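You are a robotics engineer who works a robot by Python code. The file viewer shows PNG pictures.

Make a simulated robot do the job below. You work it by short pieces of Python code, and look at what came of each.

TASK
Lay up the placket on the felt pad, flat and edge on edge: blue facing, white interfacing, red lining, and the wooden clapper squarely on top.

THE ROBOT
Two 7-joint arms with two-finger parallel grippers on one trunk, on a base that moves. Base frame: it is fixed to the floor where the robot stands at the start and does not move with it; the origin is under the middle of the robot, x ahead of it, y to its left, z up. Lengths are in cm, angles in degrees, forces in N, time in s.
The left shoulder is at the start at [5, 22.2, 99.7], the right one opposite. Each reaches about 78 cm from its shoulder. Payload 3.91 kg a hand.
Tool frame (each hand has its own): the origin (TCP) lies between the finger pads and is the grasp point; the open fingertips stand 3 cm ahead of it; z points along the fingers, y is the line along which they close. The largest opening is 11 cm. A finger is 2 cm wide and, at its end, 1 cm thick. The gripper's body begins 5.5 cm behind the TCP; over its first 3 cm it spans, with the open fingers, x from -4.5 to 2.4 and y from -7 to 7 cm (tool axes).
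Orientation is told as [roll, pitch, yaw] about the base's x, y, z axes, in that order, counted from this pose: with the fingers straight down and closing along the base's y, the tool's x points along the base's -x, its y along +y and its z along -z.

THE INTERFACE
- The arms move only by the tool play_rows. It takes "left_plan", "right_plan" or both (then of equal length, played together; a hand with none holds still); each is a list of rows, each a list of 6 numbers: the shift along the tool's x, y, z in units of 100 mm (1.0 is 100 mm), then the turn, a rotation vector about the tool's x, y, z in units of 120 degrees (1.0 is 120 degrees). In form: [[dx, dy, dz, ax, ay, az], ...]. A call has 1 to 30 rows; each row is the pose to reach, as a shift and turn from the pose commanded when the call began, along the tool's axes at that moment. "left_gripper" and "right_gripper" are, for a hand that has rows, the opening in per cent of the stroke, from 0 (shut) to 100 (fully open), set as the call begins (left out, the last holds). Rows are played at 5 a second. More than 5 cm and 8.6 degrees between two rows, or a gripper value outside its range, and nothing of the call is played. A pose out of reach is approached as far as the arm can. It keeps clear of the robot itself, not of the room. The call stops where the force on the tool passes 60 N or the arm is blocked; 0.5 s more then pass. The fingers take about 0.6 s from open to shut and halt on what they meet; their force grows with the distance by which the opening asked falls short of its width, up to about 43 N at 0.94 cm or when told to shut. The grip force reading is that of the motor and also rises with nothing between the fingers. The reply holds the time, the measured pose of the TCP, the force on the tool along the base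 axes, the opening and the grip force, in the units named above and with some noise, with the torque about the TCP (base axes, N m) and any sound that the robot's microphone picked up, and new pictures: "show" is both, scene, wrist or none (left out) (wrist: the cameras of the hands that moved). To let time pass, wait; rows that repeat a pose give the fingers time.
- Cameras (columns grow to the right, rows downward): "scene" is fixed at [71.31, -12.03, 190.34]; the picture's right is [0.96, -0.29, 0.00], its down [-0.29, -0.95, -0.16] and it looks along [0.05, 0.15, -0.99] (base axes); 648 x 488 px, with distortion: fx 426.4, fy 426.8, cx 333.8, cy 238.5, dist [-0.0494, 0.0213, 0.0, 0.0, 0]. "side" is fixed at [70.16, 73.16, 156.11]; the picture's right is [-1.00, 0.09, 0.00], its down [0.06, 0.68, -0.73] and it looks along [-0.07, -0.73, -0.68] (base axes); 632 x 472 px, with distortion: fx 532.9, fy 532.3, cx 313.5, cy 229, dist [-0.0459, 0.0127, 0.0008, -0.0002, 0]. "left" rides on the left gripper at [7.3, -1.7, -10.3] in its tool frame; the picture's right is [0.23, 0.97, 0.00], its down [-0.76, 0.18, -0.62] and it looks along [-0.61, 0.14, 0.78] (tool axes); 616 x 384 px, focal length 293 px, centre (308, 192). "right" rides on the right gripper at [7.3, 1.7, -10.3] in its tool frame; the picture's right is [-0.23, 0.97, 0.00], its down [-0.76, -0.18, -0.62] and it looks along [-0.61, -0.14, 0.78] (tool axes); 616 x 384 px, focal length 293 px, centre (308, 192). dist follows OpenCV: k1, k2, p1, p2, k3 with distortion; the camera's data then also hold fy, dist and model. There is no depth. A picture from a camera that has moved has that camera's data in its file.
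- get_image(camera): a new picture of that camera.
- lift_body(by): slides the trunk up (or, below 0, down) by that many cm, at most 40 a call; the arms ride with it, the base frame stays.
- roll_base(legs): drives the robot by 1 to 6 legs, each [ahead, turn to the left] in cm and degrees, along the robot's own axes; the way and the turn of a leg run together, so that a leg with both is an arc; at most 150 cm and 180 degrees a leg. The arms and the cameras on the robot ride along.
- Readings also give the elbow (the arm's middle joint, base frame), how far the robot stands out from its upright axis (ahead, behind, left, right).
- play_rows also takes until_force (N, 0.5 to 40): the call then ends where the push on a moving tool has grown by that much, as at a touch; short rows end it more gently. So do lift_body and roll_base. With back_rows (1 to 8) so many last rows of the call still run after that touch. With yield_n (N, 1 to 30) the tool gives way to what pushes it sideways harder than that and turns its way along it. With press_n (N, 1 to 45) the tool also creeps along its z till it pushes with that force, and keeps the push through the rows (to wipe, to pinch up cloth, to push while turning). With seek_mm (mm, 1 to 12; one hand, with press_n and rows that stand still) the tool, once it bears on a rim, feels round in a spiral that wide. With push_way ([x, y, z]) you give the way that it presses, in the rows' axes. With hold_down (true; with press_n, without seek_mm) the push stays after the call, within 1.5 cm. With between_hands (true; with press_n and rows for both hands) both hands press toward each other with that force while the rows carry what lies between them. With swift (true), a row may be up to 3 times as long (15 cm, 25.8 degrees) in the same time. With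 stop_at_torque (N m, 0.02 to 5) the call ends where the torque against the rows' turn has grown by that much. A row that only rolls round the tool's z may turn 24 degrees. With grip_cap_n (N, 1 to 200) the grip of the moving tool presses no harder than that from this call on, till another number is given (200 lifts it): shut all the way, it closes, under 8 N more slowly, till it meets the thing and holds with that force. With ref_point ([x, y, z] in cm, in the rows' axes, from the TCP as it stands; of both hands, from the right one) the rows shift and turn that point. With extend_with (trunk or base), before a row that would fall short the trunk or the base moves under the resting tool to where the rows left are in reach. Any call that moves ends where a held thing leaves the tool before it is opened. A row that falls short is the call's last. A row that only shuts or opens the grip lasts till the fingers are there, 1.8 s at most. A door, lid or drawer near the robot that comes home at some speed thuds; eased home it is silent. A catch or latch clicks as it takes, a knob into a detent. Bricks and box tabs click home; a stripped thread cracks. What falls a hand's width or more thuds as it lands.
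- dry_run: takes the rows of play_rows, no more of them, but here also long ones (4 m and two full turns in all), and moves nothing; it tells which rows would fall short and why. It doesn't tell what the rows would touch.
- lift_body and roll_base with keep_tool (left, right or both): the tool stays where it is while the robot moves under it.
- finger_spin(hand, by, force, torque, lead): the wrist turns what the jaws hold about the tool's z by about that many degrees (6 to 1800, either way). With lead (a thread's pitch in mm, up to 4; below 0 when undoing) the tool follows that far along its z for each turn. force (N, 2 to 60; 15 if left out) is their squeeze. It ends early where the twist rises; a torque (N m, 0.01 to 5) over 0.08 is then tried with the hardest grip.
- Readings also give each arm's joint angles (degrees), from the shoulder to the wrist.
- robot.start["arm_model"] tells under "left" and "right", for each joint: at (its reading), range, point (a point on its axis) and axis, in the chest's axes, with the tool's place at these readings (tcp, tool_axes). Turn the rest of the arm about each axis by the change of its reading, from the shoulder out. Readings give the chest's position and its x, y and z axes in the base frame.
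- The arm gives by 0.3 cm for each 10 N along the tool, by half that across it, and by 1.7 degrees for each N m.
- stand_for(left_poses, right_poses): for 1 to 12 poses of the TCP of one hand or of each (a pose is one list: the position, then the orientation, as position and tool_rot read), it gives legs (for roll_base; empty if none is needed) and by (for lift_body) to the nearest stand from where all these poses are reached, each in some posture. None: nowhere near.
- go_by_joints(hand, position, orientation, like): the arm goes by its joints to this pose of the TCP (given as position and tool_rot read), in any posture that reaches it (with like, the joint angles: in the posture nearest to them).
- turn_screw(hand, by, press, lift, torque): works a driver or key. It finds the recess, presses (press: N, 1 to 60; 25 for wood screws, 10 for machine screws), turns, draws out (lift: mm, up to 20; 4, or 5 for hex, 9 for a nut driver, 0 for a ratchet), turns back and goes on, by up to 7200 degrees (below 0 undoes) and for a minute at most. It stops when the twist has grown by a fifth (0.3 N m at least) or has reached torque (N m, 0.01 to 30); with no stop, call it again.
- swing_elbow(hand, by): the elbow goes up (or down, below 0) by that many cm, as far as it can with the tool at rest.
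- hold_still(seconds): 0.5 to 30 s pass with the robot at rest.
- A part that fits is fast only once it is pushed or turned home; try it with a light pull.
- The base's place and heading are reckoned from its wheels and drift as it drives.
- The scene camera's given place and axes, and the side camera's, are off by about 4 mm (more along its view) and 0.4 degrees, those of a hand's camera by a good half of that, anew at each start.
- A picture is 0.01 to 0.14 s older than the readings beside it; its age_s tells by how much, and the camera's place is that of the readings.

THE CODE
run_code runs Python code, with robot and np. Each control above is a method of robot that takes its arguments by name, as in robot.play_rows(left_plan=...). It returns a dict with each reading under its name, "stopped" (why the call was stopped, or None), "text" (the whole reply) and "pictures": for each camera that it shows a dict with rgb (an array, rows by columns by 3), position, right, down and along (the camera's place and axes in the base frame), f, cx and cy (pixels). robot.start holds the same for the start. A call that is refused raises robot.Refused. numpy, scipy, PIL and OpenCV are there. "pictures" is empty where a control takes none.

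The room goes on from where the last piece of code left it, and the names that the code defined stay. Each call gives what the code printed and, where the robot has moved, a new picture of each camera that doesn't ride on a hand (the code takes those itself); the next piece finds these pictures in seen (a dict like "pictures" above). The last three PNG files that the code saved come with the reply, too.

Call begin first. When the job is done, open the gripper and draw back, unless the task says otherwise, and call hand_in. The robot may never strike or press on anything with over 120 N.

Request:
begin()

```text
The code runs in /workdir/runs/start0.
time_s: 0.0
left_position: [36.03, 18.07, 110.62]
left_tool_rot: [0.0, 0.0, 0.0]
left_ft_force: [0.6, 0.1, -0.1]
left_ft_torque: [0.02, -0.01, 0.03]
left_grip_width: 11.0
left_finger_force: 0.0
left_joint angles: [133.0, 40.1, -89.0, 93.0, 127.0, -115.2, 61.7]
left_elbow: [22.37, 40.15, 116.19]
right_position: [27.44, -5.38, 114.61]
right_tool_rot: [0.0, -0.1, 0.0]
right_ft_force: [-0.2, 0.2, 0.0]
right_ft_torque: [0.01, 0.0, -0.02]
right_grip_width: 11.0
right_finger_force: 0.0
right_joint angles: [134.4, 20.3, -73.8, 90.6, -43.1, 115.2, -92.3]
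right_elbow: [24.9, -30.85, 120.04]
trunk travel left (down, up): [-23.9, 24.3]
robot x, y, heading: [-0.05, 0.32, -0.1]
stands out: [40.7, 29.3, 46.1, 37.3]
chest position: [-0.04, -0.14, 99.73]
chest axes: [[1.0, 0.0, 0.0], [0.0, 1.0, 0.0], [0.0, 0.0, 1.0]]
at 0 s; pictures: scene, side
```

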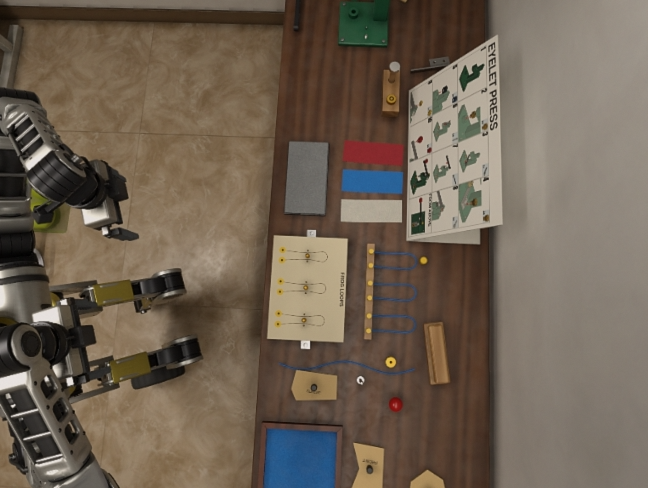

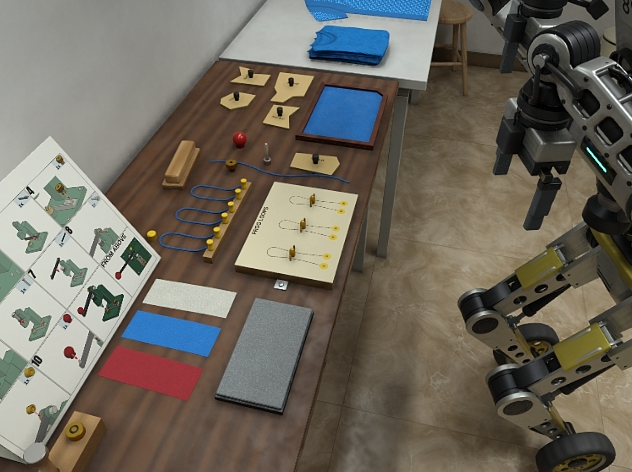

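```python
import cv2, json
from PIL import Image
st=robot.start
print(st.keys())
for k,p in st['pictures'].items():
    print(k,{a:(b if a!='rgb' else b.shape) for a,b in p.items()})
print(st['arm_model'])
def crop(rgb,x0,y0,x1,y1,s,name):
    im=Image.fromarray(np.asarray(rgb)[y0:y1,x0:x1].astype(np.uint8)).resize((int((x1-x0)*s),int((y1-y0)*s)),Image.BICUBIC); im.save(name)
crop(st['pictures']['scene']['rgb'],260,110,480,400,4,'a.png')
crop(st['pictures']['side']['rgb'],80,110,380,440,3.5,'b.png')
```

```text
dict_keys(['stopped', 'text', 'time_s', 'left_position', 'left_tool_rot', 'left_ft_force', 'left_ft_torque', 'left_grip_width', 'left_finger_force', 'left_joint angles', 'left_elbow', 'right_position', 'right_tool_rot', 'right_ft_force', 'right_ft_torque', 'right_grip_width', 'right_finger_force', 'right_joint angles', 'right_elbow', 'trunk travel left (down, up)', 'robot x, y, heading', 'stands out', 'chest position', 'chest axes', 'pictures', 'arm_model'])
scene {'position': array([ 71.31, -12.03, 190.34]), 'right': array([ 0.9573, -0.2889,  0.    ]), 'down': array([-0.2854, -0.9455, -0.1567]), 'along': array([ 0.0453,  0.15  , -0.9876]), 'f': 426.4, 'cx': 333.8, 'cy': 238.5, 'fy': 426.8, 'dist': array([-0.0494,  0.0213,  0.    ,  0.    ,  0.    ]), 'model': 'radial', 'age_s': 0.034, 'rgb': (488, 648, 3)}
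right {'position': array([ 20.09,  -3.64, 125.01]), 'right': array([ 2.276e-01,  9.737e-01, -2.000e-04]), 'down': array([ 0.7621, -0.178 ,  0.6225]), 'along': array([ 0.6061, -0.1419, -0.7827]), 'f': 292.6, 'cx': 308.0, 'cy': 192.0, 'age_s': 0.054, 'rgb': (384, 616, 3)}
left {'position': array([ 28.83,  16.35, 120.81]), 'right': array([-0.2267,  0.9739,  0.0019]), 'down': array([0.7614, 0.176 , 0.6239]), 'along': array([ 0.6074,  0.1429, -0.7814]), 'f': 292.6, 'cx': 308.0, 'cy': 192.0, 'age_s': 0.041, 'rgb': (384, 616, 3)}
side {'position': array([ 70.16,  73.16, 156.11]), 'right': array([-0.9955,  0.0948,  0.    ]), 'down': array([ 0.0649,  0.6815, -0.729 ]), 'along': array([-0.0691, -0.7257, -0.6846]), 'f': 532.9, 'cx': 313.5, 'cy': 229.0, 'fy': 532.3, 'dist': array([-0.0459,  0.0127,  0.0008, -0.0002,  0.    ]), 'model': 'radial', 'age_s': 0.05, 'rgb': (472, 632, 3)}
{'left': {'at': [133.05, 40.14, -88.96, 92.99, 127.02, -115.17, 61.75], 'range': [[-66.0, 170.0], [-23.0, 147.0], [-147.0, 147.0], [2.0, 144.0], [-164.0, 164.0], [-115.0, 115.0], [-172.0, 172.0]], 'point': [[5.0, 15.78, 0.0], [5.0, 22.22, 0.0], [9.99, 27.98, 4.66], [22.54, 39.88, 16.44], [27.66, 33.74, 21.45], [36.06, 18.13, 29.78], [36.06, 18.13, 24.28]], 'axis': [[0.0, -1.0, 0.0], [-0.6826, 0.0, 0.7308], [-0.5587, -0.6446, -0.5218], [0.6911, -0.0139, -0.7227], [-0.4288, 0.797, -0.4254], [-0.8807, -0.4738, 0.0001], [0.0001, 0.0002, 1.0]], 'slides': [False, False, False, False, False, False, False], 'tcp': [36.06, 18.13, 10.78], 'tool_axes': [[-1.0, -0.0005, 0.0001], [-0.0005, 1.0, -0.0002], [-0.0001, -0.0002, -1.0]]}, 'right': {'at': [134.37, 20.27, -73.81, 90.56, -43.13, 115.16, -92.28], 'range': [[-66.0, 170.0], [-23.0, 147.0], [-147.0, 147.0], [2.0, 144.0], [-164.0, 164.0], [-115.0, 115.0], [-172.0, 172.0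]], 'point': [[5.0, -15.78, 0.0], [5.0, -22.22, 0.0], [10.99, -25.32, 5.86], [25.04, -30.73, 20.38], [26.72, -23.07, 25.63], [27.43, -5.37, 33.96], [27.43, -5.36, 28.46]], 'axis': [[0.0, -1.0, 0.0], [0.6992, 0.0, -0.7149], [0.6706, -0.3464, 0.6559], [-0.7406, -0.2615, 0.619], [0.0363, 0.9042, 0.4255], [-0.9992, 0.04, 0.0004], [-0.0004, 0.0004, -1.0]], 'slides': [False, False, False, False, False, False, False], 'tcp': [27.42, -5.36, 14.96], 'tool_axes': [[-1.0, 0.0001, 0.0004], [0.0001, 1.0, 0.0004], [-0.0004, 0.0004, -1.0]]}}
at 0 s; pictures: a.png, b.png
```

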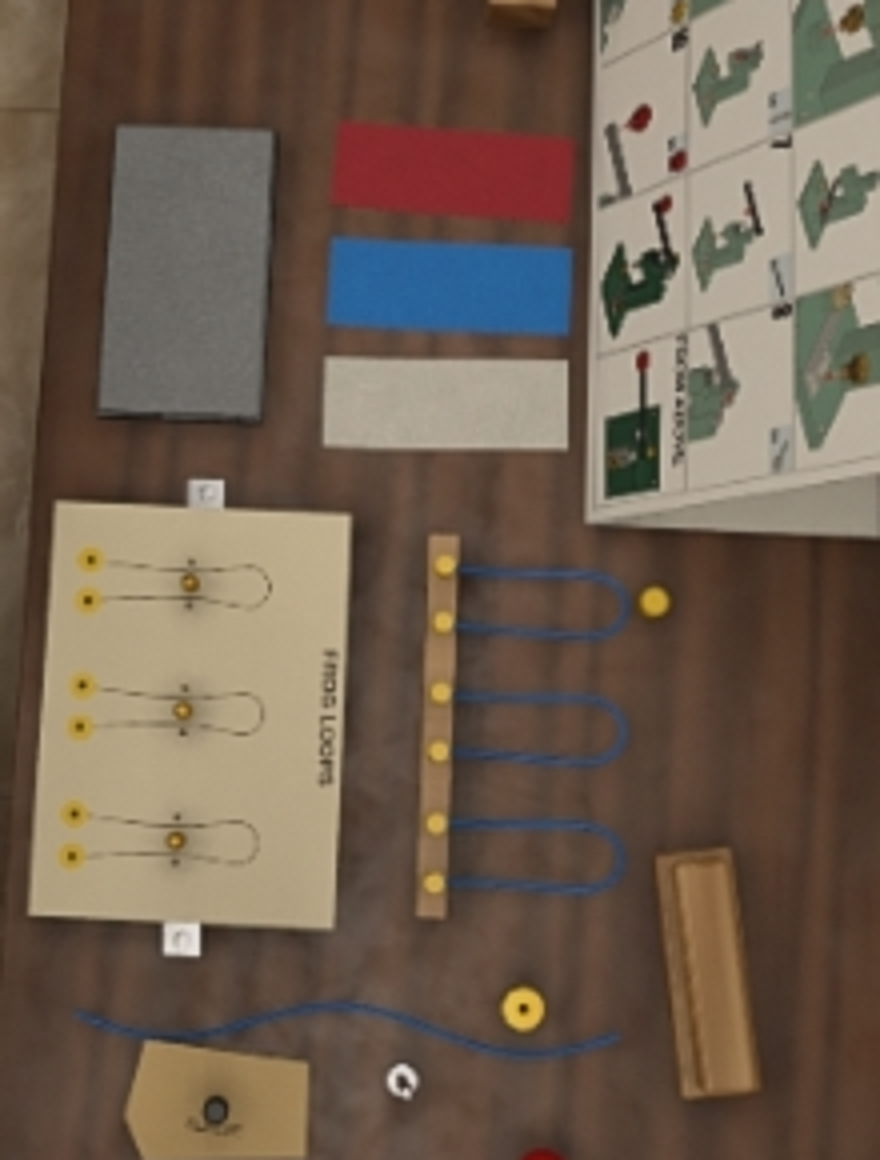

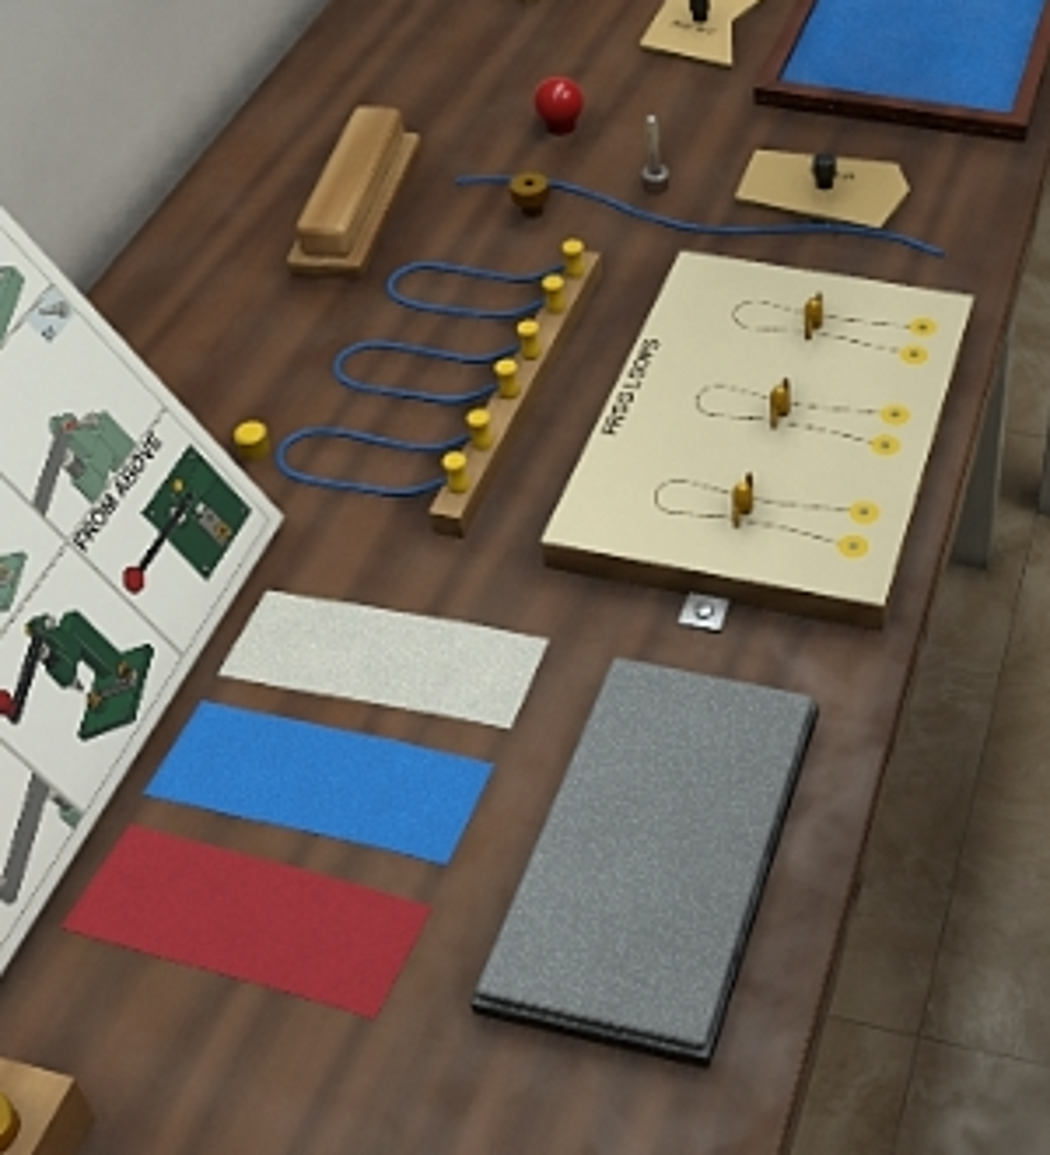

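```python
def ray(p,u,v):
    fx=p['f']; fy=p.get('fy',fx)
    K=np.array([[fx,0,p['cx']],[0,fy,p['cy']],[0,0,1.]])
    d=np.array(p.get('dist',np.zeros(5)),float)
    xy=cv2.undistortPoints(np.array([[[u,v]]],float),K,d)[0,0]
    r=xy[0]*np.array(p['right'])+xy[1]*np.array(p['down'])+np.array(p['along'])
    return np.array(p['position'],float), r/np.linalg.norm(r)
def onz(p,u,v,z):
    o,r=ray(p,u,v); return o+r*(z-o[2])/r[2]
def tri(obs):
    A=np.zeros((3,3));b=np.zeros(3);rs=[]
    for p,u,v in obs:
        o,r=ray(p,u,v);M=np.eye(3)-np.outer(r,r);A+=M;b+=M@o;rs.append((o,M))
    X=np.linalg.solve(A,b)
    return X,[float(np.linalg.norm(M@(X-o))) for o,M in rs]
def proj(p,X):
    X=np.atleast_2d(X)-np.array(p['position'])
    c=np.stack([X@np.array(p['right']),X@np.array(p['down']),X@np.array(p['along'])],1)
    fx=p['f']; fy=p.get('fy',fx)
    K=np.array([[fx,0,p['cx']],[0,fy,p['cy']],[0,0,1.]])
    d=np.array(p.get('dist',np.zeros(5)),float)
    return cv2.projectPoints(c,np.zeros(3),np.zeros(3),K,d)[0][:,0]
S=st['pictures']['scene'];D=st['pictures']['side']
def a(u,v): return (S,260+u/4-0.5,110+v/4-0.5)
def b(u,v): return (D,80+u/3.5-0.5,110+v/3.5-0.5)
pts={'red':[((338,122),(377,1018)),((576,139),(63,928)),((570,223),(130,824)),((331,205),(431,907))],
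'blue':[((331,236),(446,864)),((572,248),(144,794)),((569,336),(203,701)),((327,323),(494,764))],
'white':[((324,357),(511,729)),((568,360),(218,675)),((568,450),(267,590)),((323,446),(549,638))],
'pad':[((117,126),(708,1045)),((274,130),(474,995)),((261,416),(615,659)),((99,410),(816,700))],
'board':[((56,501),(886,604)),((352,514),(544,541)),((333,928),(681,253)),((29,913),(974,295))],
'clap':[((657,856),(360,264)),((731,849),(289,258)),((683,1099),(419,134))],
'claptop':[((675,866),(347,232)),((724,861),(299,226)),((751,1088),(355,108)),((704,1092),(397,108))],
'sign':[((587,522),(284,517))]}
for k,l in pts.items():
    for s_,d_ in l:
        X,e=tri([a(*s_),b(*d_)]); print(k,X.round(2),np.round(e,2))
Image.fromarray(st['pictures']['left']['rgb']).save('l.png');Image.fromarray(st['pictures']['right']['rgb']).save('r.png')
```

```text
red [86.29 29.73 80.35] [0.54 0.54]
red [101.3   23.85  80.39] [0.64 0.64]
red [99.06 18.33 80.46] [0.59 0.59]
red [84.15 24.24 80.37] [0.5 0.5]
blue [83.51 22.1  80.6 ] [0.49 0.49]
blue [98.64 16.63 80.5 ] [0.58 0.58]
blue [96.57 10.95 80.4 ] [0.57 0.57]
blue [81.46 16.45 80.56] [0.53 0.53]
white [80.64 14.31 80.5 ] [0.49 0.49]
white [95.98  9.4  80.53] [0.56 0.56]
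white [94.11  3.65 80.51] [0.53 0.53]
white [78.79  8.57 80.59] [0.51 0.51]
pad [71.75 33.22 81.92] [0.61 0.61]
pad [81.8  29.87 81.87] [0.55 0.55]
pad [75.35 11.4  81.88] [0.58 0.58]
pad [65.35 14.91 81.73] [0.59 0.59]
board [61.18  9.75 82.69] [0.56 0.56]
board [79.02  3.42 82.59] [0.62 0.62]
board [ 70.48 -20.95  82.56] [0.45 0.45]
board [ 52.69 -14.63  82.83] [0.51 0.51]
clap [ 91.08 -22.73  81.91] [0.54 0.54]
clap [ 95.66 -23.68  82.03] [0.53 0.53]
clap [ 88.11 -37.18  81.81] [0.42 0.42]
claptop [ 91.59 -23.42  84.  ] [0.52 0.52]
claptop [ 94.57 -23.99  84.28] [0.46 0.46]
claptop [ 92.01 -37.24  84.21] [0.28 0.28]
claptop [ 89.11 -36.56  84.46] [0.34 0.34]
sign [93.66 -1.3  81.04] [0.55 0.55]
at 0 s; pictures: l.png, r.png
```

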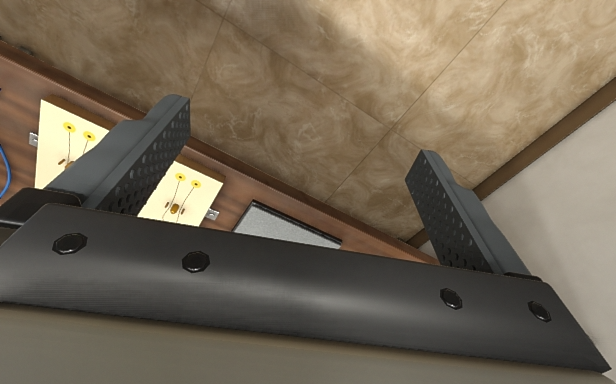

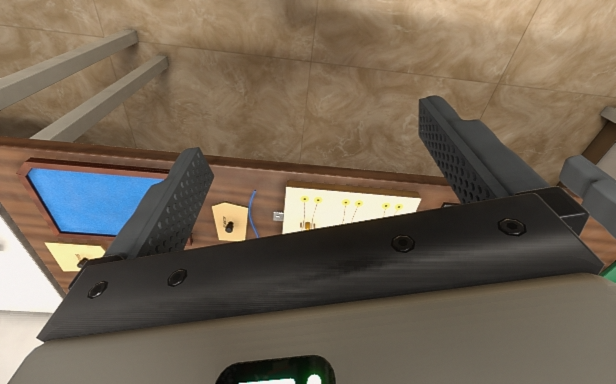

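```python
from scipy.spatial.transform import Rotation as Rot
TH=-19.2
n=np.array([np.cos(np.radians(TH)),np.sin(np.radians(TH)),0]);t=np.array([-n[1],n[0],0]);ez=np.array([0,0,1.])
def uvz(X): X=np.asarray(X);return np.stack([X@n,X@t,X[...,2]],-1)
def W(u,v,z): return u*n+v*t+z*ez
X,e=tri([(S,502,225),(D,51,137)]);print('sign top',X,uvz(X),e)
print('sign bottom',uvz(np.array([93.66,-1.3,81.04])))
for q in [(253,488),(270,200),(286,0)]: print('edge',uvz(onz(S,*q,80.5)))
print('wheel',tri([(S,172,283),(D,572,465)]), tri([(S,185,352),(D,492,320)]), tri([(S,172,283),(D,520,395)]))
for pose in [[*W(74,45,83),0,0,TH+90],[*W(85,45,83),0,0,TH+90],[*W(96.6,1.6,83),0,0,TH+90]]:
    print(pose, robot.stand_for(left_poses=[[float(x) for x in pose]]))
crop(D['rgb'],300,0,632,472,2.2,'b.png')
crop(S['rgb'],0,60,320,488,2.2,'a.png')
```

```text
sign top [107.82413757  -6.5592199  106.51838641] [103.98367632  29.26539028 106.51838641] [0.5343219122826548, 0.5343219122826771]
sign bottom [88.87781748 29.57396085 81.04      ]
edge [ 53.5799293  -32.40412734  80.5       ]
edge [53.24598462 39.10447868 80.5       ]
edge [53.74695689 98.99399167 80.5       ]
wheel (array([ 1.92081712, 19.07714015, 11.75110057]), [6.9565434753147795, 6.956543475314784]) (array([ 14.1241598 , -11.99228775,  36.30823984]), [1.9910663493259295, 1.9910663493259246]) (array([16.44662639, 12.67339057, 39.4194316 ]), [2.0806197095247274, 2.0806197095247376])
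[np.float64(84.68285050080985), np.float64(18.160804802031492), np.float64(83.0), 0, 0, 70.8] {'stopped': None, 'text': 'legs: [[37.5, 0.0]]\nby: 0.0', 'legs': [[37.5, 0.0]], 'by': 0.0, 'pictures': {}}
[np.float64(95.07099057342214), np.float64(14.543271687907076), np.float64(83.0), 0, 0, 70.8] {'stopped': None, 'text': 'legs: [[0.0, -11.3], [38.24, 0.0], [0.0, -3.7]]\nby: 0.0', 'legs': [[0.0, -11.3], [38.24, 0.0], [0.0, -3.7]], 'by': 0.0, 'pictures': {}}
[np.float64(91.7529439997224), np.float64(-30.25751588256717), np.float64(83.0), 0, 0, 70.8] {'stopped': None, 'text': 'legs: [[0.0, -31.0], [43.73, 0.0], [0.0, 1.0]]\nby: -10.0', 'legs': [[0.0, -31.0], [43.73, 0.0], [0.0, 1.0]], 'by': -10.0, 'pictures': {}}
at 0 s; pictures: scene, side, b.png, a.png
```

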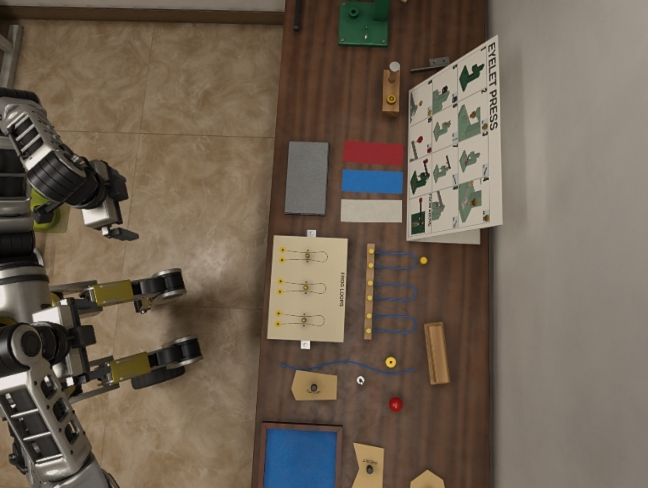

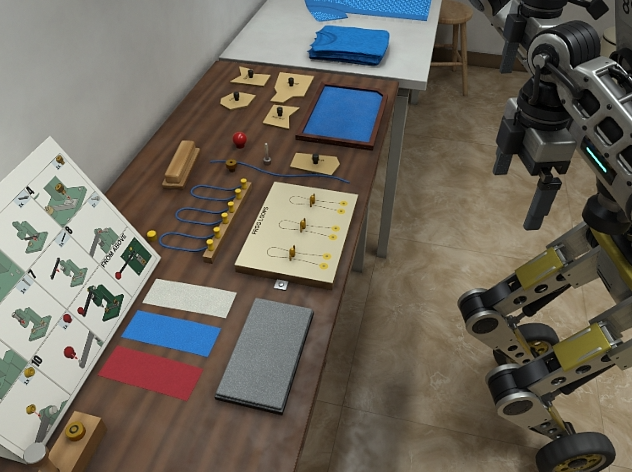

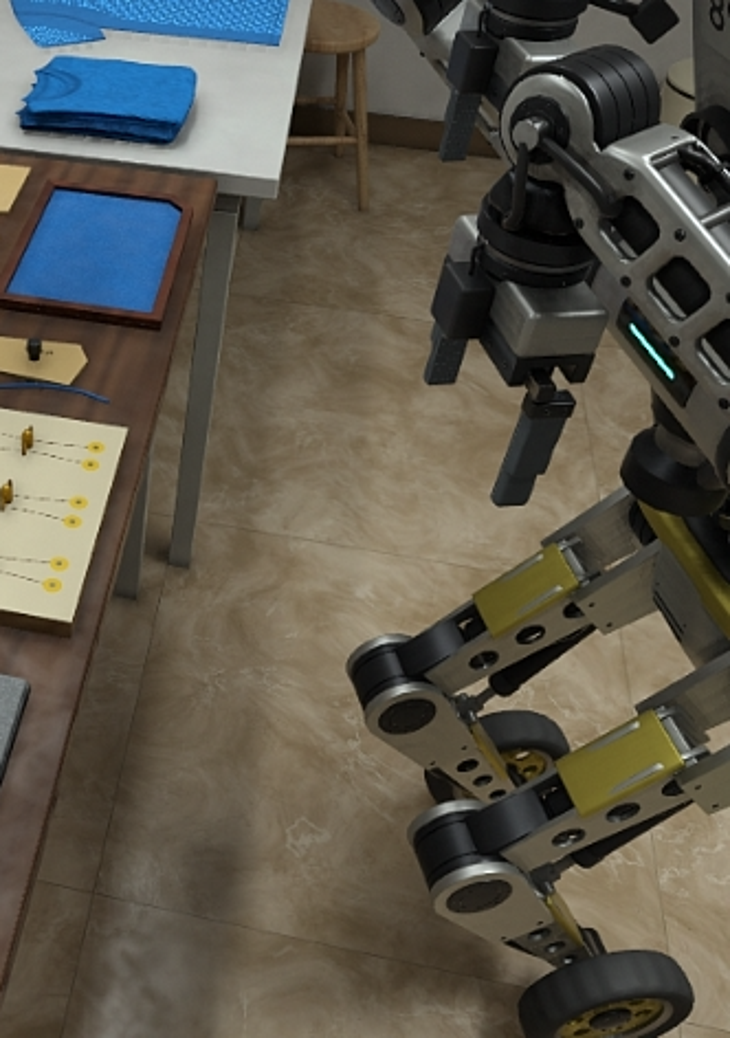

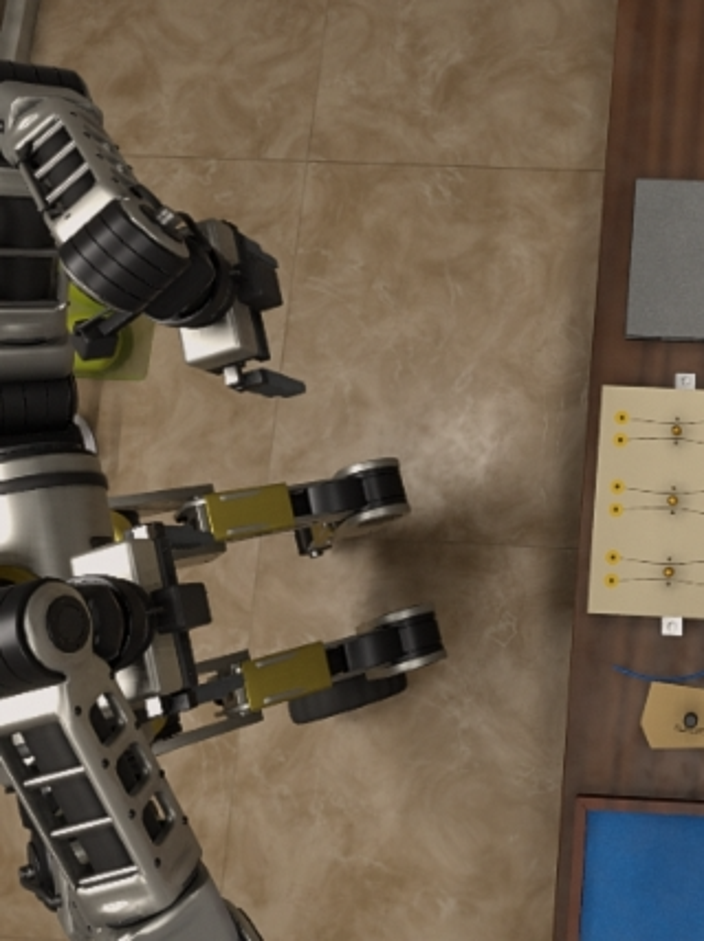

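```python
def brief(r,hands=('left','right')):
    print('stopped:',r['stopped'],'t',r.get('time_s'))
    for h in hands:
        if h+'_position' in r:
            print(h,'uvz',uvz(np.array(r[h+'_position'])).round(2),'rot',r[h+'_tool_rot'],'F',r[h+'_ft_force'],'w',r[h+'_grip_width'],'gf',r[h+'_finger_force'],'j',r[h+'_joint angles'],'elb',uvz(np.array(r[h+'_elbow'])).round(1))
    for k in r:
        if 'sound' in k: print(k,r[k])
ang=np.degrees(np.arctan2(38,12))
r=robot.roll_base(legs=[[0,TH+ang],[float(np.hypot(12,38)),0],[0,-ang],[10,0]])
print(r['text'])
```

```text
time_s: 9.0
left_position: [73.07, 33.15, 110.58]
left_tool_rot: [0.0, 0.0, -20.1]
left_ft_force: [0.3, 0.0, -0.3]
left_ft_torque: [-0.02, -0.01, -0.01]
left_grip_width: 11.0
left_finger_force: 0.0
left_joint angles: [133.0, 40.1, -88.9, 93.0, 127.0, -115.2, 61.8]
left_elbow: [67.62, 58.15, 116.03]
right_position: [56.74, 14.26, 114.72]
right_tool_rot: [0.0, 0.0, -20.1]
right_ft_force: [-0.2, 0.6, 1.2]
right_ft_torque: [0.01, 0.0, 0.06]
right_grip_width: 11.0
right_finger_force: 0.1
right_joint angles: [134.3, 20.2, -73.8, 90.5, -43.2, 115.2, -92.2]
right_elbow: [45.85, -9.06, 120.1]
trunk travel left (down, up): [-23.9, 24.3]
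robot x, y, heading: [32.67, 28.57, -20.1]
stands out: [40.7, 29.3, 46.1, 37.3]
chest position: [32.87, 28.57, 99.86]
chest axes: [[0.9391, -0.3437, -0.0002], [0.3437, 0.9391, 0.0], [0.0002, 0.0, 1.0]]
at 9 s; pictures: scene, side
```

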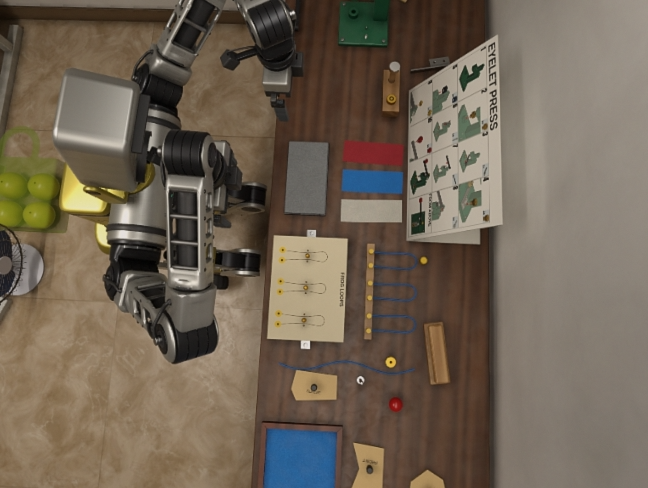

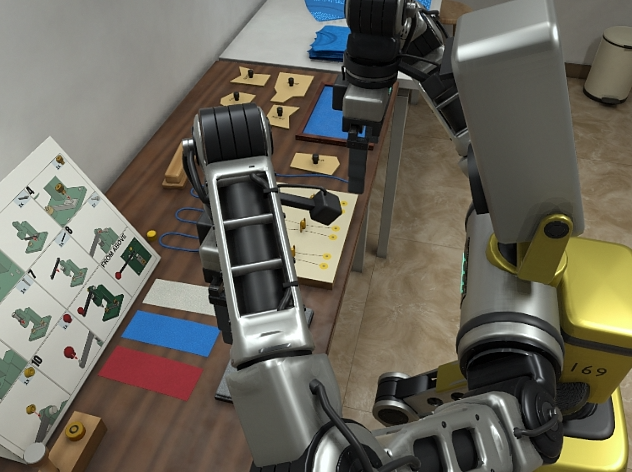

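```python
r=robot.roll_base(legs=[[0,0.9],[11,0]]); brief(r); print(r['robot x, y, heading'])
last=r
R0=np.diag([-1.,1,-1])
def Rof(rpy): return Rot.from_euler('xyz',rpy,degrees=True).as_matrix()@R0
def rpy(R): return Rot.from_matrix(R@R0).as_euler('xyz',degrees=True)
def Rt(yaw=0,pitch=0,roll=0):
    # orientation in table frame
    return Rof([roll,pitch,yaw+TH])
def cur(h,r=None):
    r=r or last
    return np.array(r[h+'_position'],float),Rof(r[h+'_tool_rot'])
cmd={h:cur(h) for h in('left','right')}
def mkrows(p0,Ra,wps,step=3.0,astep=7.0,nmin=1):
    out=[];p,R=p0,Ra
    for (q,Q) in wps:
        rv=Rot.from_matrix(R.T@Q).as_rotvec()
        k=max(nmin,int(np.ceil(np.linalg.norm(q-p)/step-1e-6)),int(np.ceil(np.degrees(np.linalg.norm(rv))/astep-1e-6)))
        for i in range(1,k+1):
            out.append((p+(q-p)*i/k,R@Rot.from_rotvec(rv*i/k).as_matrix()))
        p,R=q,Q
    return out
def rel(p0,Ra,poses):
    return [[*map(float,Ra.T@(q-p0)/10),*map(float,np.degrees(Rot.from_matrix(Ra.T@Q).as_rotvec())/120)] for q,Q in poses]
def play(h,poses,grip=None,**kw):
    global last
    for i in range(0,len(poses),30):
        ch=poses[i:i+30];p0,Ra=cmd[h]
        args={h+'_plan':rel(p0,Ra,ch)}
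        if grip is not None: args[h+'_gripper']=float(grip)
        r=robot.play_rows(**args,**kw);last=r
        m=cur(h)
        if r['stopped'] or 'press_n' in kw or np.linalg.norm(m[0]-ch[-1][0])>0.6:
            cmd[h]=m
        else: cmd[h]=ch[-1]
        if r['stopped']: break
    return r
def move(h,wps,step=3.0,astep=7.0,grip=None,hold=0,**kw):
    if isinstance(wps,tuple): wps=[wps]
    poses=mkrows(*cmd[h],wps,step,astep)
    poses+= [poses[-1]]*hold
    return play(h,poses,grip,**kw)
def dry(h,wps):
    if isinstance(wps,tuple): wps=[wps]
    poses=mkrows(*cmd[h],wps,8,20)
    return robot.dry_run(**{h+'_plan':rel(*cmd[h],poses)})['text']
def snap(c,name=None,s=1.5):
    p=robot.get_image(camera=c)['pictures'][c]
    if name: 
        h_,w_=p['rgb'].shape[:2];crop(p['rgb'],0,0,w_,h_,s,name)
    return p
print(dry('left',[(W(75,45,100),Rt(0)),(W(79.6,45,84),Rt(0)),(W(79.6,45,95),Rt(0)),(W(62,45,95),Rt(90)),(W(62,45,85),Rt(90))]))
print(dry('left',[(W(75,45,100),Rt(0)),(W(79.6,45,84),Rt(0)),(W(79.6,45,95),Rt(0)),(W(62,45,95),Rt(-90)),(W(62,45,85),Rt(-90))]))
print(dry('right',[(W(75,45,100),Rt(0)),(W(79.6,45,84),Rt(0)),(W(79.6,45,95),Rt(0)),(W(62,45,95),Rt(90)),(W(62,45,85),Rt(90))]))
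```

```text
stopped: None t 10.8
left uvz [ 68.96  55.89 110.53] rot [-0.1, 0.0, -19.2] F [-0.5, -1.0, -0.2] w 11.0 gf 0.1 j [133.0, 40.1, -88.9, 93.0, 127.0, -115.2, 61.8] elb [ 55.4  77.4 116.4]
right uvz [ 60.34  32.41 114.74] rot [-0.1, -0.1, -19.2] F [0.1, 0.4, -0.3] w 11.0 gf 0.0 j [134.3, 20.2, -73.8, 90.5, -43.2, 115.2, -92.2] elb [ 57.9   6.9 120.2]
[43.61, 24.45, -19.0]
every row is in reach
every row is in reach
every row is in reach
at 11 s; pictures: scene, side
```

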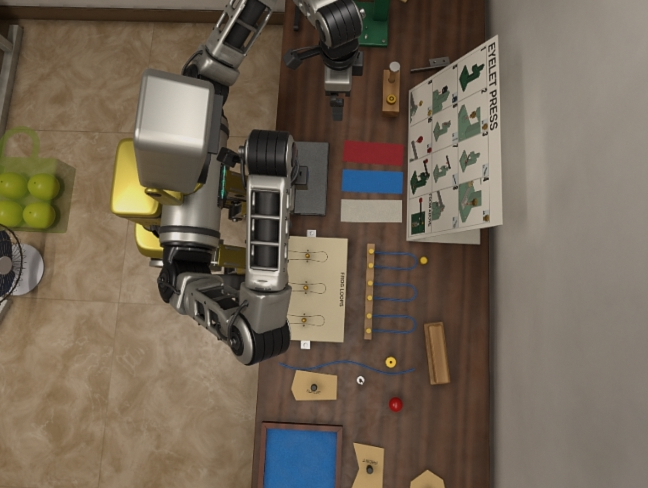

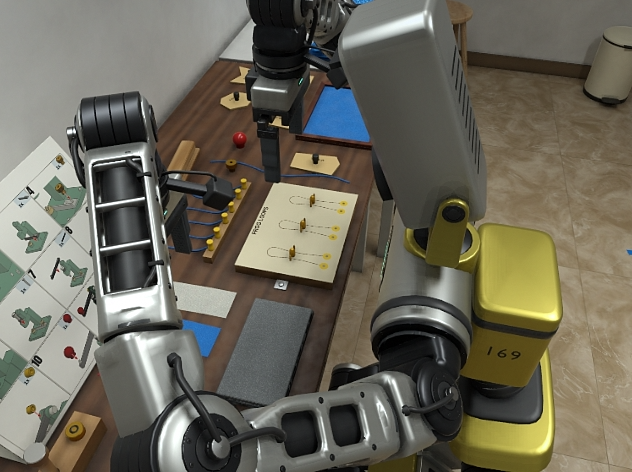

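```python
r=move('right',(W(62,10,108),Rt(0)));brief(r,['right'])
r=move('left',[(W(70,45,104),Rt(0)),(W(72,45,96),Rt(0))],hold=2);brief(r,['left'])
L1=snap('left','l.png',2)
```

```text
stopped: None t 12.8
right uvz [ 61.75  10.05 107.89] rot [0.0, 0.0, -19.2] F [-0.1, -0.5, 0.6] w 11.0 gf 0.0 j [151.8, 62.0, -106.1, 110.7, -47.7, 115.5, -125.6] elb [ 45.7  -9.5 113.2]
stopped: None t 14.8
left uvz [72.21 45.24 95.81] rot [-0.1, 0.1, -19.2] F [0.7, 0.4, -0.8] w 11.0 gf 0.1 j [123.8, 27.3, -102.2, 101.5, 120.0, -88.5, 70.6] elb [ 60.9  71.9 114.7]
at 15 s; pictures: scene, side, l.png
```

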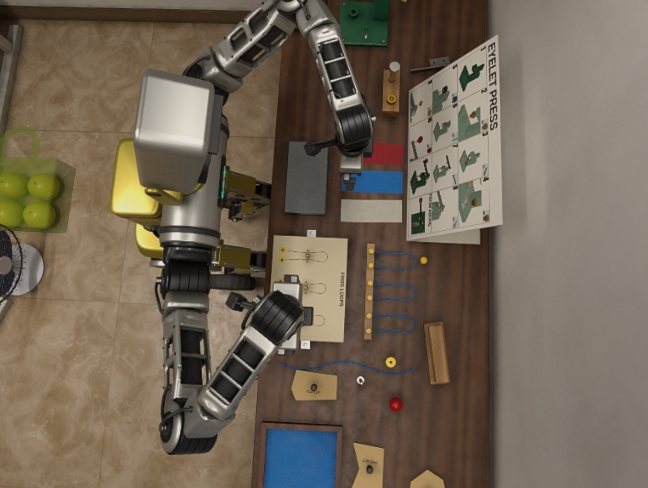

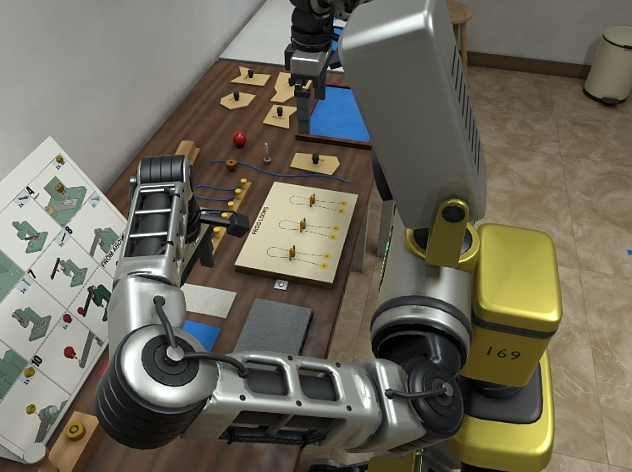

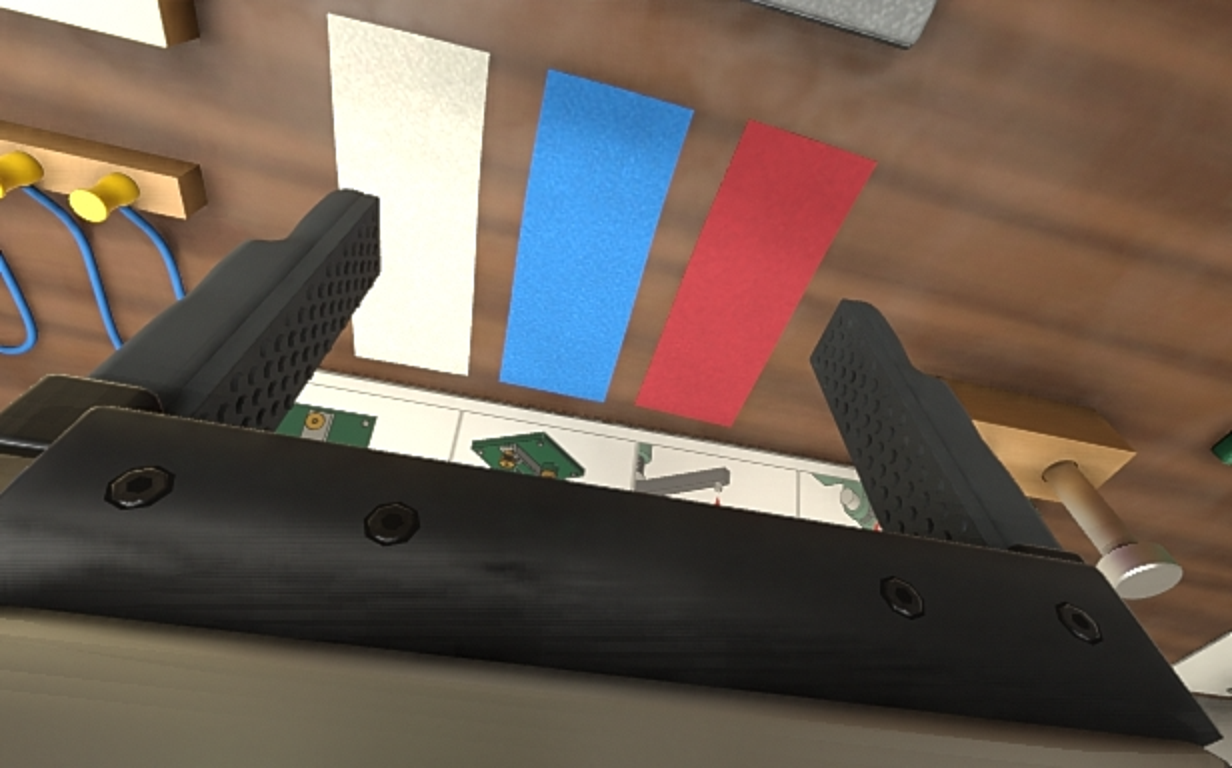

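```python
from scipy import ndimage as ndi
def ortho(p,z,u0,u1,v0,v1,res=0.05):
    # top view: up = +u, left = +v
    us=np.arange(u1,u0,-res);vs=np.arange(v1,v0,-res)
    U,V=np.meshgrid(us,vs,indexing='ij')
    X=U.reshape(-1,1)*n+V.reshape(-1,1)*t+z*ez
    X=X-np.array(p['position']);c=np.stack([X@np.array(p['right']),X@np.array(p['down']),X@np.array(p['along'])],1)
    x=c[:,0]/c[:,2];y=c[:,1]/c[:,2];d=np.array(p.get('dist',np.zeros(5)),float);r2=x*x+y*y
    k=1+d[0]*r2+d[1]*r2**2+d[4]*r2**3
    xd=x*k+2*d[2]*x*y+d[3]*(r2+2*x*x);yd=y*k+d[2]*(r2+2*y*y)+2*d[3]*x*y
    px=(xd*p['f']+p['cx']).reshape(U.shape).astype(np.float32);py=(yd*p.get('fy',p['f'])+p['cy']).reshape(U.shape).astype(np.float32)
    px[c[:,2].reshape(U.shape)<=0]=-10
    return cv2.remap(np.ascontiguousarray(p['rgb']).astype(np.uint8),px,py,cv2.INTER_CUBIC),us,vs
def cmask(im,col):
    f=im.astype(float);R_,G_,B_=f[...,0],f[...,1],f[...,2];s=f.sum(-1)+1
    if col=='blue': return (B_-R_)/s>0.13
    if col=='red': return ((R_-G_)/s>0.22)&(R_>70)
    if col=='white': return (f.min(-1)>0.72*f.max(-1))&(f.min(-1)>np.percentile(f.min(-1),97)*0.7)
def rect(p,col,z,box,res=0.04):
    im,us,vs=ortho(p,z,*box,res)
    m=ndi.binary_opening(cmask(im,col),iterations=2);l,k=ndi.label(m)
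    if k==0: return None
    m=ndi.binary_fill_holes(l==1+np.argmax(np.bincount(l.ravel())[1:]))
    ii,jj=np.nonzero(m);P=np.stack([us[ii],vs[jj]],1);c=P.mean(0);w_,e_=np.linalg.eigh(np.cov(P.T))
    a_=np.degrees(np.arctan2(e_[1,1],e_[0,1]));a_=(a_+45)%180-45
    return dict(c=c.round(2),L=round(np.sqrt(12*w_[1]),2),W=round(np.sqrt(12*w_[0]),2),ang=round(a_,2))
for col,box in(('blue',(69,88.3,40,50.5)),('red',(69,88.3,48,58)),('white',(69,88.3,32,42))):
    print(col,'scene',rect(S,col,80.5,box),'\n  side',rect(D,col,80.5,box))
    for z in (80,80.5): print('  left',z,rect(L1,col,z,box))
P=[robot.hold_still(seconds=0.5) for i in range(5)]
print(np.array([uvz(np.array(q['left_position'])) for q in P]).round(2))
last=P[-1]
def sync(h,k=3):
    global last
    P=[robot.hold_still(seconds=0.5) for i in range(k)];last=P[-1]
    p=np.mean([q[h+'_position'] for q in P],0);R=Rot.from_matrix([Rof(q[h+'_tool_rot']) for q in P]).mean().as_matrix()
    cmd[h]=(p,R);return uvz(p).round(2)
print(sync('left'))
r=move('left',[(W(72,61,92),Rt(0)),(W(72,61,85.5),Rt(0))],grip=0,hold=2);brief(r,['left'])
r=move('left',(W(72,61,82),Rt(0)),step=0.15,until_force=2);brief(r,['left']);print(r['text'])
```

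```text
blue scene {'c': array([80.12, 45.39]), 'L': np.float64(16.15), 'W': np.float64(6.07), 'ang': np.float64(0.1)} 
  side {'c': array([79.07, 45.05]), 'L': np.float64(16.17), 'W': np.float64(6.15), 'ang': np.float64(-0.22)}
  left 80 {'c': array([78.23, 44.85]), 'L': np.float64(16.44), 'W': np.float64(6.16), 'ang': np.float64(-0.47)}
  left 80.5 {'c': array([77.97, 44.83]), 'L': np.float64(16.13), 'W': np.float64(6.05), 'ang': np.float64(-0.48)}
red scene {'c': array([80.1 , 53.41]), 'L': np.float64(16.3), 'W': np.float64(6.32), 'ang': np.float64(-1.87)} 
  side {'c': array([79.09, 53.07]), 'L': np.float64(16.12), 'W': np.float64(6.12), 'ang': np.float64(-2.21)}
  left 80 {'c': array([78.32, 53.05]), 'L': np.float64(16.49), 'W': np.float64(6.24), 'ang': np.float64(-2.45)}
  left 80.5 {'c': array([78.06, 52.87]), 'L': np.float64(16.18), 'W': np.float64(6.12), 'ang': np.float64(-2.44)}
white scene {'c': array([80.04, 37.39]), 'L': np.float64(16.06), 'W': np.float64(6.02), 'ang': np.float64(2.0)} 
  side {'c': array([79.06, 37.03]), 'L': np.float64(15.97), 'W': np.float64(5.99), 'ang': np.float64(1.79)}
  left 80 {'c': array([78.01, 36.9 ]), 'L': np.float64(16.97), 'W': np.float64(5.83), 'ang': np.float64(2.71)}
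  left 80.5 {'c': array([77.76, 37.03]), 'L': np.float64(16.65), 'W': np.float64(5.72), 'ang': np.float64(2.69)}
[[72.22 45.25 95.85]
 [72.22 45.25 95.86]
 [72.22 45.25 95.86]
 [72.22 45.25 95.85]
 [72.22 45.25 95.85]]
[72.22 45.25 95.86]
stopped: None t 21.2
left uvz [71.98 61.   85.32] rot [0.4, -0.1, -19.2] F [0.5, -0.9, 0.0] w 0.0 gf 33.3 j [116.2, 56.2, -112.1, 116.4, 102.5, -84.0, 56.7] elb [ 54.4  83.8 106.9]
stopped: stopped in row 21 (left hand): the force on the tool changed by as much as was asked; the commanded pose now lies on the row's line, as far along as the tool got t 25.9
left uvz [71.74 60.88 82.99] rot [0.4, -0.1, -19.2] F [-0.8, 1.3, -0.3] w 0.0 gf 33.6 j [113.3, 56.5, -113.1, 117.4, 99.4, -81.5, 57.7] elb [ 54.9  83.7 106.1]
time_s: 25.9
left_position: [87.77, 33.9, 82.99]
left_tool_rot: [0.4, -0.1, -19.2]
left_ft_force: [-0.8, 1.3, -0.3]
left_ft_torque: [0.03, -0.02, 0.0]
left_grip_width: 0.0
left_finger_force: 33.6
left_joint angles: [113.3, 56.5, -113.1, 117.4, 99.4, -81.5, 57.7]
left_elbow: [79.36, 61.04, 106.12]
right_position: [61.62, -10.81, 107.89]
right_tool_rot: [-0.1, -0.1, -19.2]
right_ft_force: [0.0, -0.5, -0.6]
right_ft_torque: [-0.01, 0.03, 0.02]
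right_grip_width: 11.0
right_finger_force: 0.0
right_joint angles: [151.8, 61.9, -106.0, 110.7, -47.8, 115.5, -125.4]
right_elbow: [40.08, -24.0, 113.17]
left joints allow a turn about the tool's z of: [230.0, -110.0]
trunk travel left (down, up): [-23.9, 24.4]
robot x, y, heading: [43.48, 24.8, -19.3]
stands out: [43.5, 29.3, 52.8, 54.3]
chest position: [43.63, 24.8, 99.65]
chest axes: [[0.9443, -0.329, 0.0], [0.329, 0.9443, 0.0], [0.0, 0.0, 1.0]]
stopped in row 21 (left hand): the force on the tool changed by as much as was asked; the commanded pose now lies on the row's line, as far along as the tool got
at 26 s; pictures: scene, side
```

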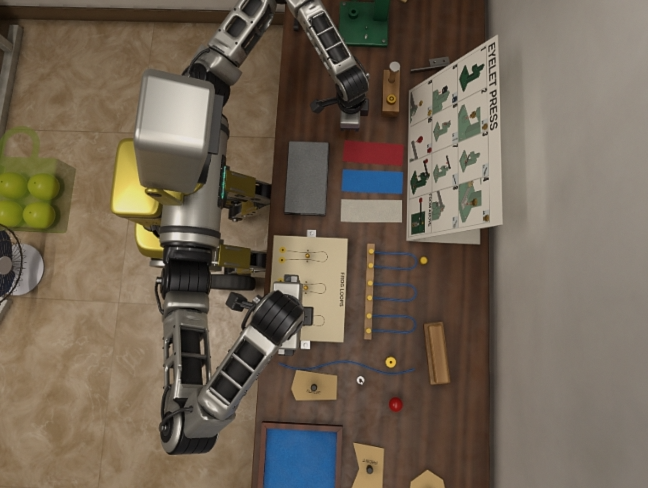

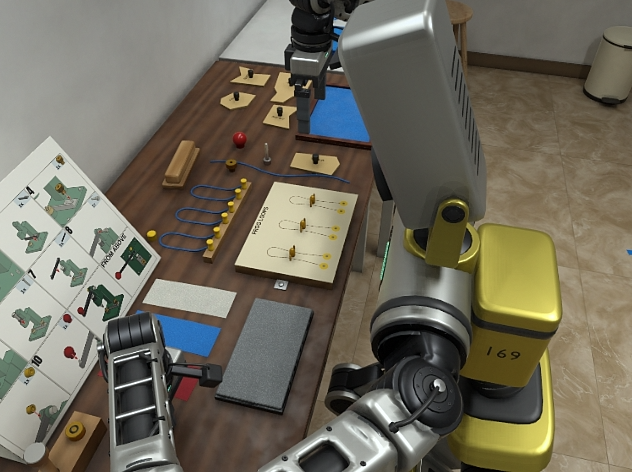

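```python
for dz in (0.0,-0.1,-0.1):
    p,R=cmd['left'];r=play('left',[(p+dz*ez,R)]*5);brief(r,['left'])
r=move('left',[(W(72,61,92),Rt(0)),(W(70,45,94),Rt(0))],grip=100,hold=3);brief(r,['left'])
L2=snap('left','l.png',1.5)
for col,box in(('blue',(69,88.3,40,50.5)),('red',(69,88.3,48,58))):
    for z in (80,80.5): print('  left',col,z,rect(L2,col,z,box))
# candidates for right hand as camera
for pos,R in [(W(72,20,92),Rt(90,-35)),(W(70,22,92),Rt(80,-40)),(W(66,24,90),Rt(60,-35))]:
    print(R[:,2]@np.stack([n,t,ez],1), dry('right',[(pos+12*ez,R),(pos,R)]))
```

```text
stopped: None t 27.0
left uvz [71.93 60.7  83.02] rot [0.4, -0.1, -19.2] F [0.4, -0.6, 0.8] w 0.0 gf 33.6 j [113.2, 56.3, -113.1, 117.4, 99.4, -81.4, 57.8] elb [ 54.8  83.6 106. ]
stopped: None t 28.1
left uvz [71.93 60.7  83.01] rot [0.4, -0.2, -19.2] F [0.6, 0.2, 2.4] w 0.0 gf 33.0 j [113.2, 56.3, -113.1, 117.4, 99.4, -81.4, 57.8] elb [ 54.3  84.  106.2]
stopped: None t 29.2
left uvz [71.93 60.71 83.01] rot [0.2, -0.3, -19.3] F [-0.8, -2.1, 4.3] w 0.0 gf 33.8 j [113.1, 56.5, -113.0, 117.4, 99.4, -81.3, 57.7] elb [ 55.   83.8 106. ]
stopped: None t 31.9
left uvz [70.06 44.89 93.86] rot [-0.4, 0.0, -19.2] F [-0.1, -0.5, -0.6] w 10.99 gf 0.0 j [122.2, 28.4, -101.4, 107.5, 118.3, -86.0, 75.3] elb [ 61.   72.4 113.8]
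  left blue 80 {'c': array([78.39, 44.87]), 'L': np.float64(16.52), 'W': np.float64(6.17), 'ang': np.float64(-0.41)}
  left blue 80.5 {'c': array([78.07, 44.84]), 'L': np.float64(16.19), 'W': np.float64(6.05), 'ang': np.float64(-0.43)}
  left red 80 {'c': array([78.48, 53.1 ]), 'L': np.float64(16.58), 'W': np.float64(6.27), 'ang': np.float64(-2.43)}
  left red 80.5 {'c': array([78.16, 52.9 ]), 'L': np.float64(16.24), 'W': np.float64(6.14), 'ang': np.float64(-2.45)}
[ 3.77747725e-17  5.73576436e-01 -8.19152044e-01] right hand would fall short: row 4, 5, 6, 7 (row 4: joint 6, 7 at its end (1 is at the shoulder); short by 1.4 cm and 9.0 degrees; another posture of the arm reaches the last pose; with extend_with the robot looks for a place from which the rows are in reach)
[ 0.1116189   0.63302222 -0.76604444] right hand would fall short: row 5, 6, 7 (row 5: joint 6, 7 at its end (1 is at the shoulder); short by 2.1 cm and 12.0 degrees; another posture of the arm reaches the last pose; with extend_with the robot looks for a place from which the rows are in reach)
[ 0.28678822  0.49673176 -0.81915204] every row is in reach
at 32 s; pictures: scene, side, l.png
```

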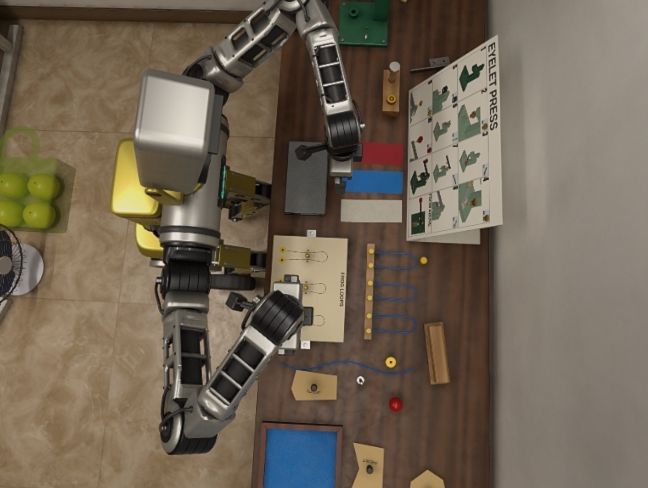

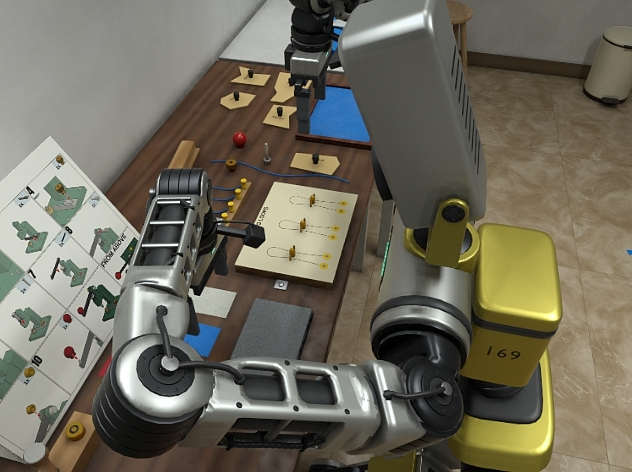

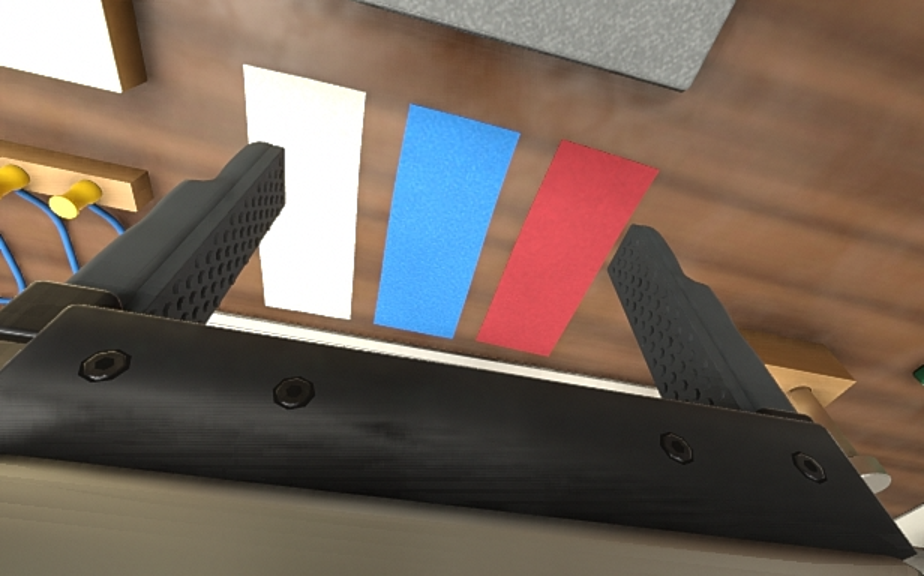

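```python
def view(h,pos,R,name=None,via=[]):
    r=move(h,via+[(pos,R)],hold=4)
    if r['stopped']: print(r['stopped'])
    r=robot.get_image(camera=h);p=r['pictures'][h]
    p['tcp']=cur(h)
    if name: crop(p['rgb'],0,0,616,384,1.2,name)
    return p
V=[]
V.append(view('left',W(72,47,92),Rt(0)))
V.append(view('left',W(76,41,93),Rt(80),'a.png'))
V.append(view('left',W(73,44,98),Rt(35)))
V.append(view('left',W(72,52,98),Rt(-35)))
V.append(view('left',W(76,54,93),Rt(-85),'b.png'))
V.append(view('left',W(73,48,93),Rt(0,15),'c.png'))
brief(last,['left'])
print(robot.get_image(camera='left').keys())
```

```text
stopped: None t 47.7
left uvz [72.88 48.16 93.03] rot [-0.2, 15.1, -19.4] F [0.1, -0.3, 0.0] w 10.99 gf 0.0 j [114.8, 28.8, -101.8, 92.8, 125.2, -96.7, 62.4] elb [ 62.5  72.5 110.6]
dict_keys(['stopped', 'text', 'taken', 'pictures'])
at 48 s; pictures: scene, side, a.png, b.png, c.png
```

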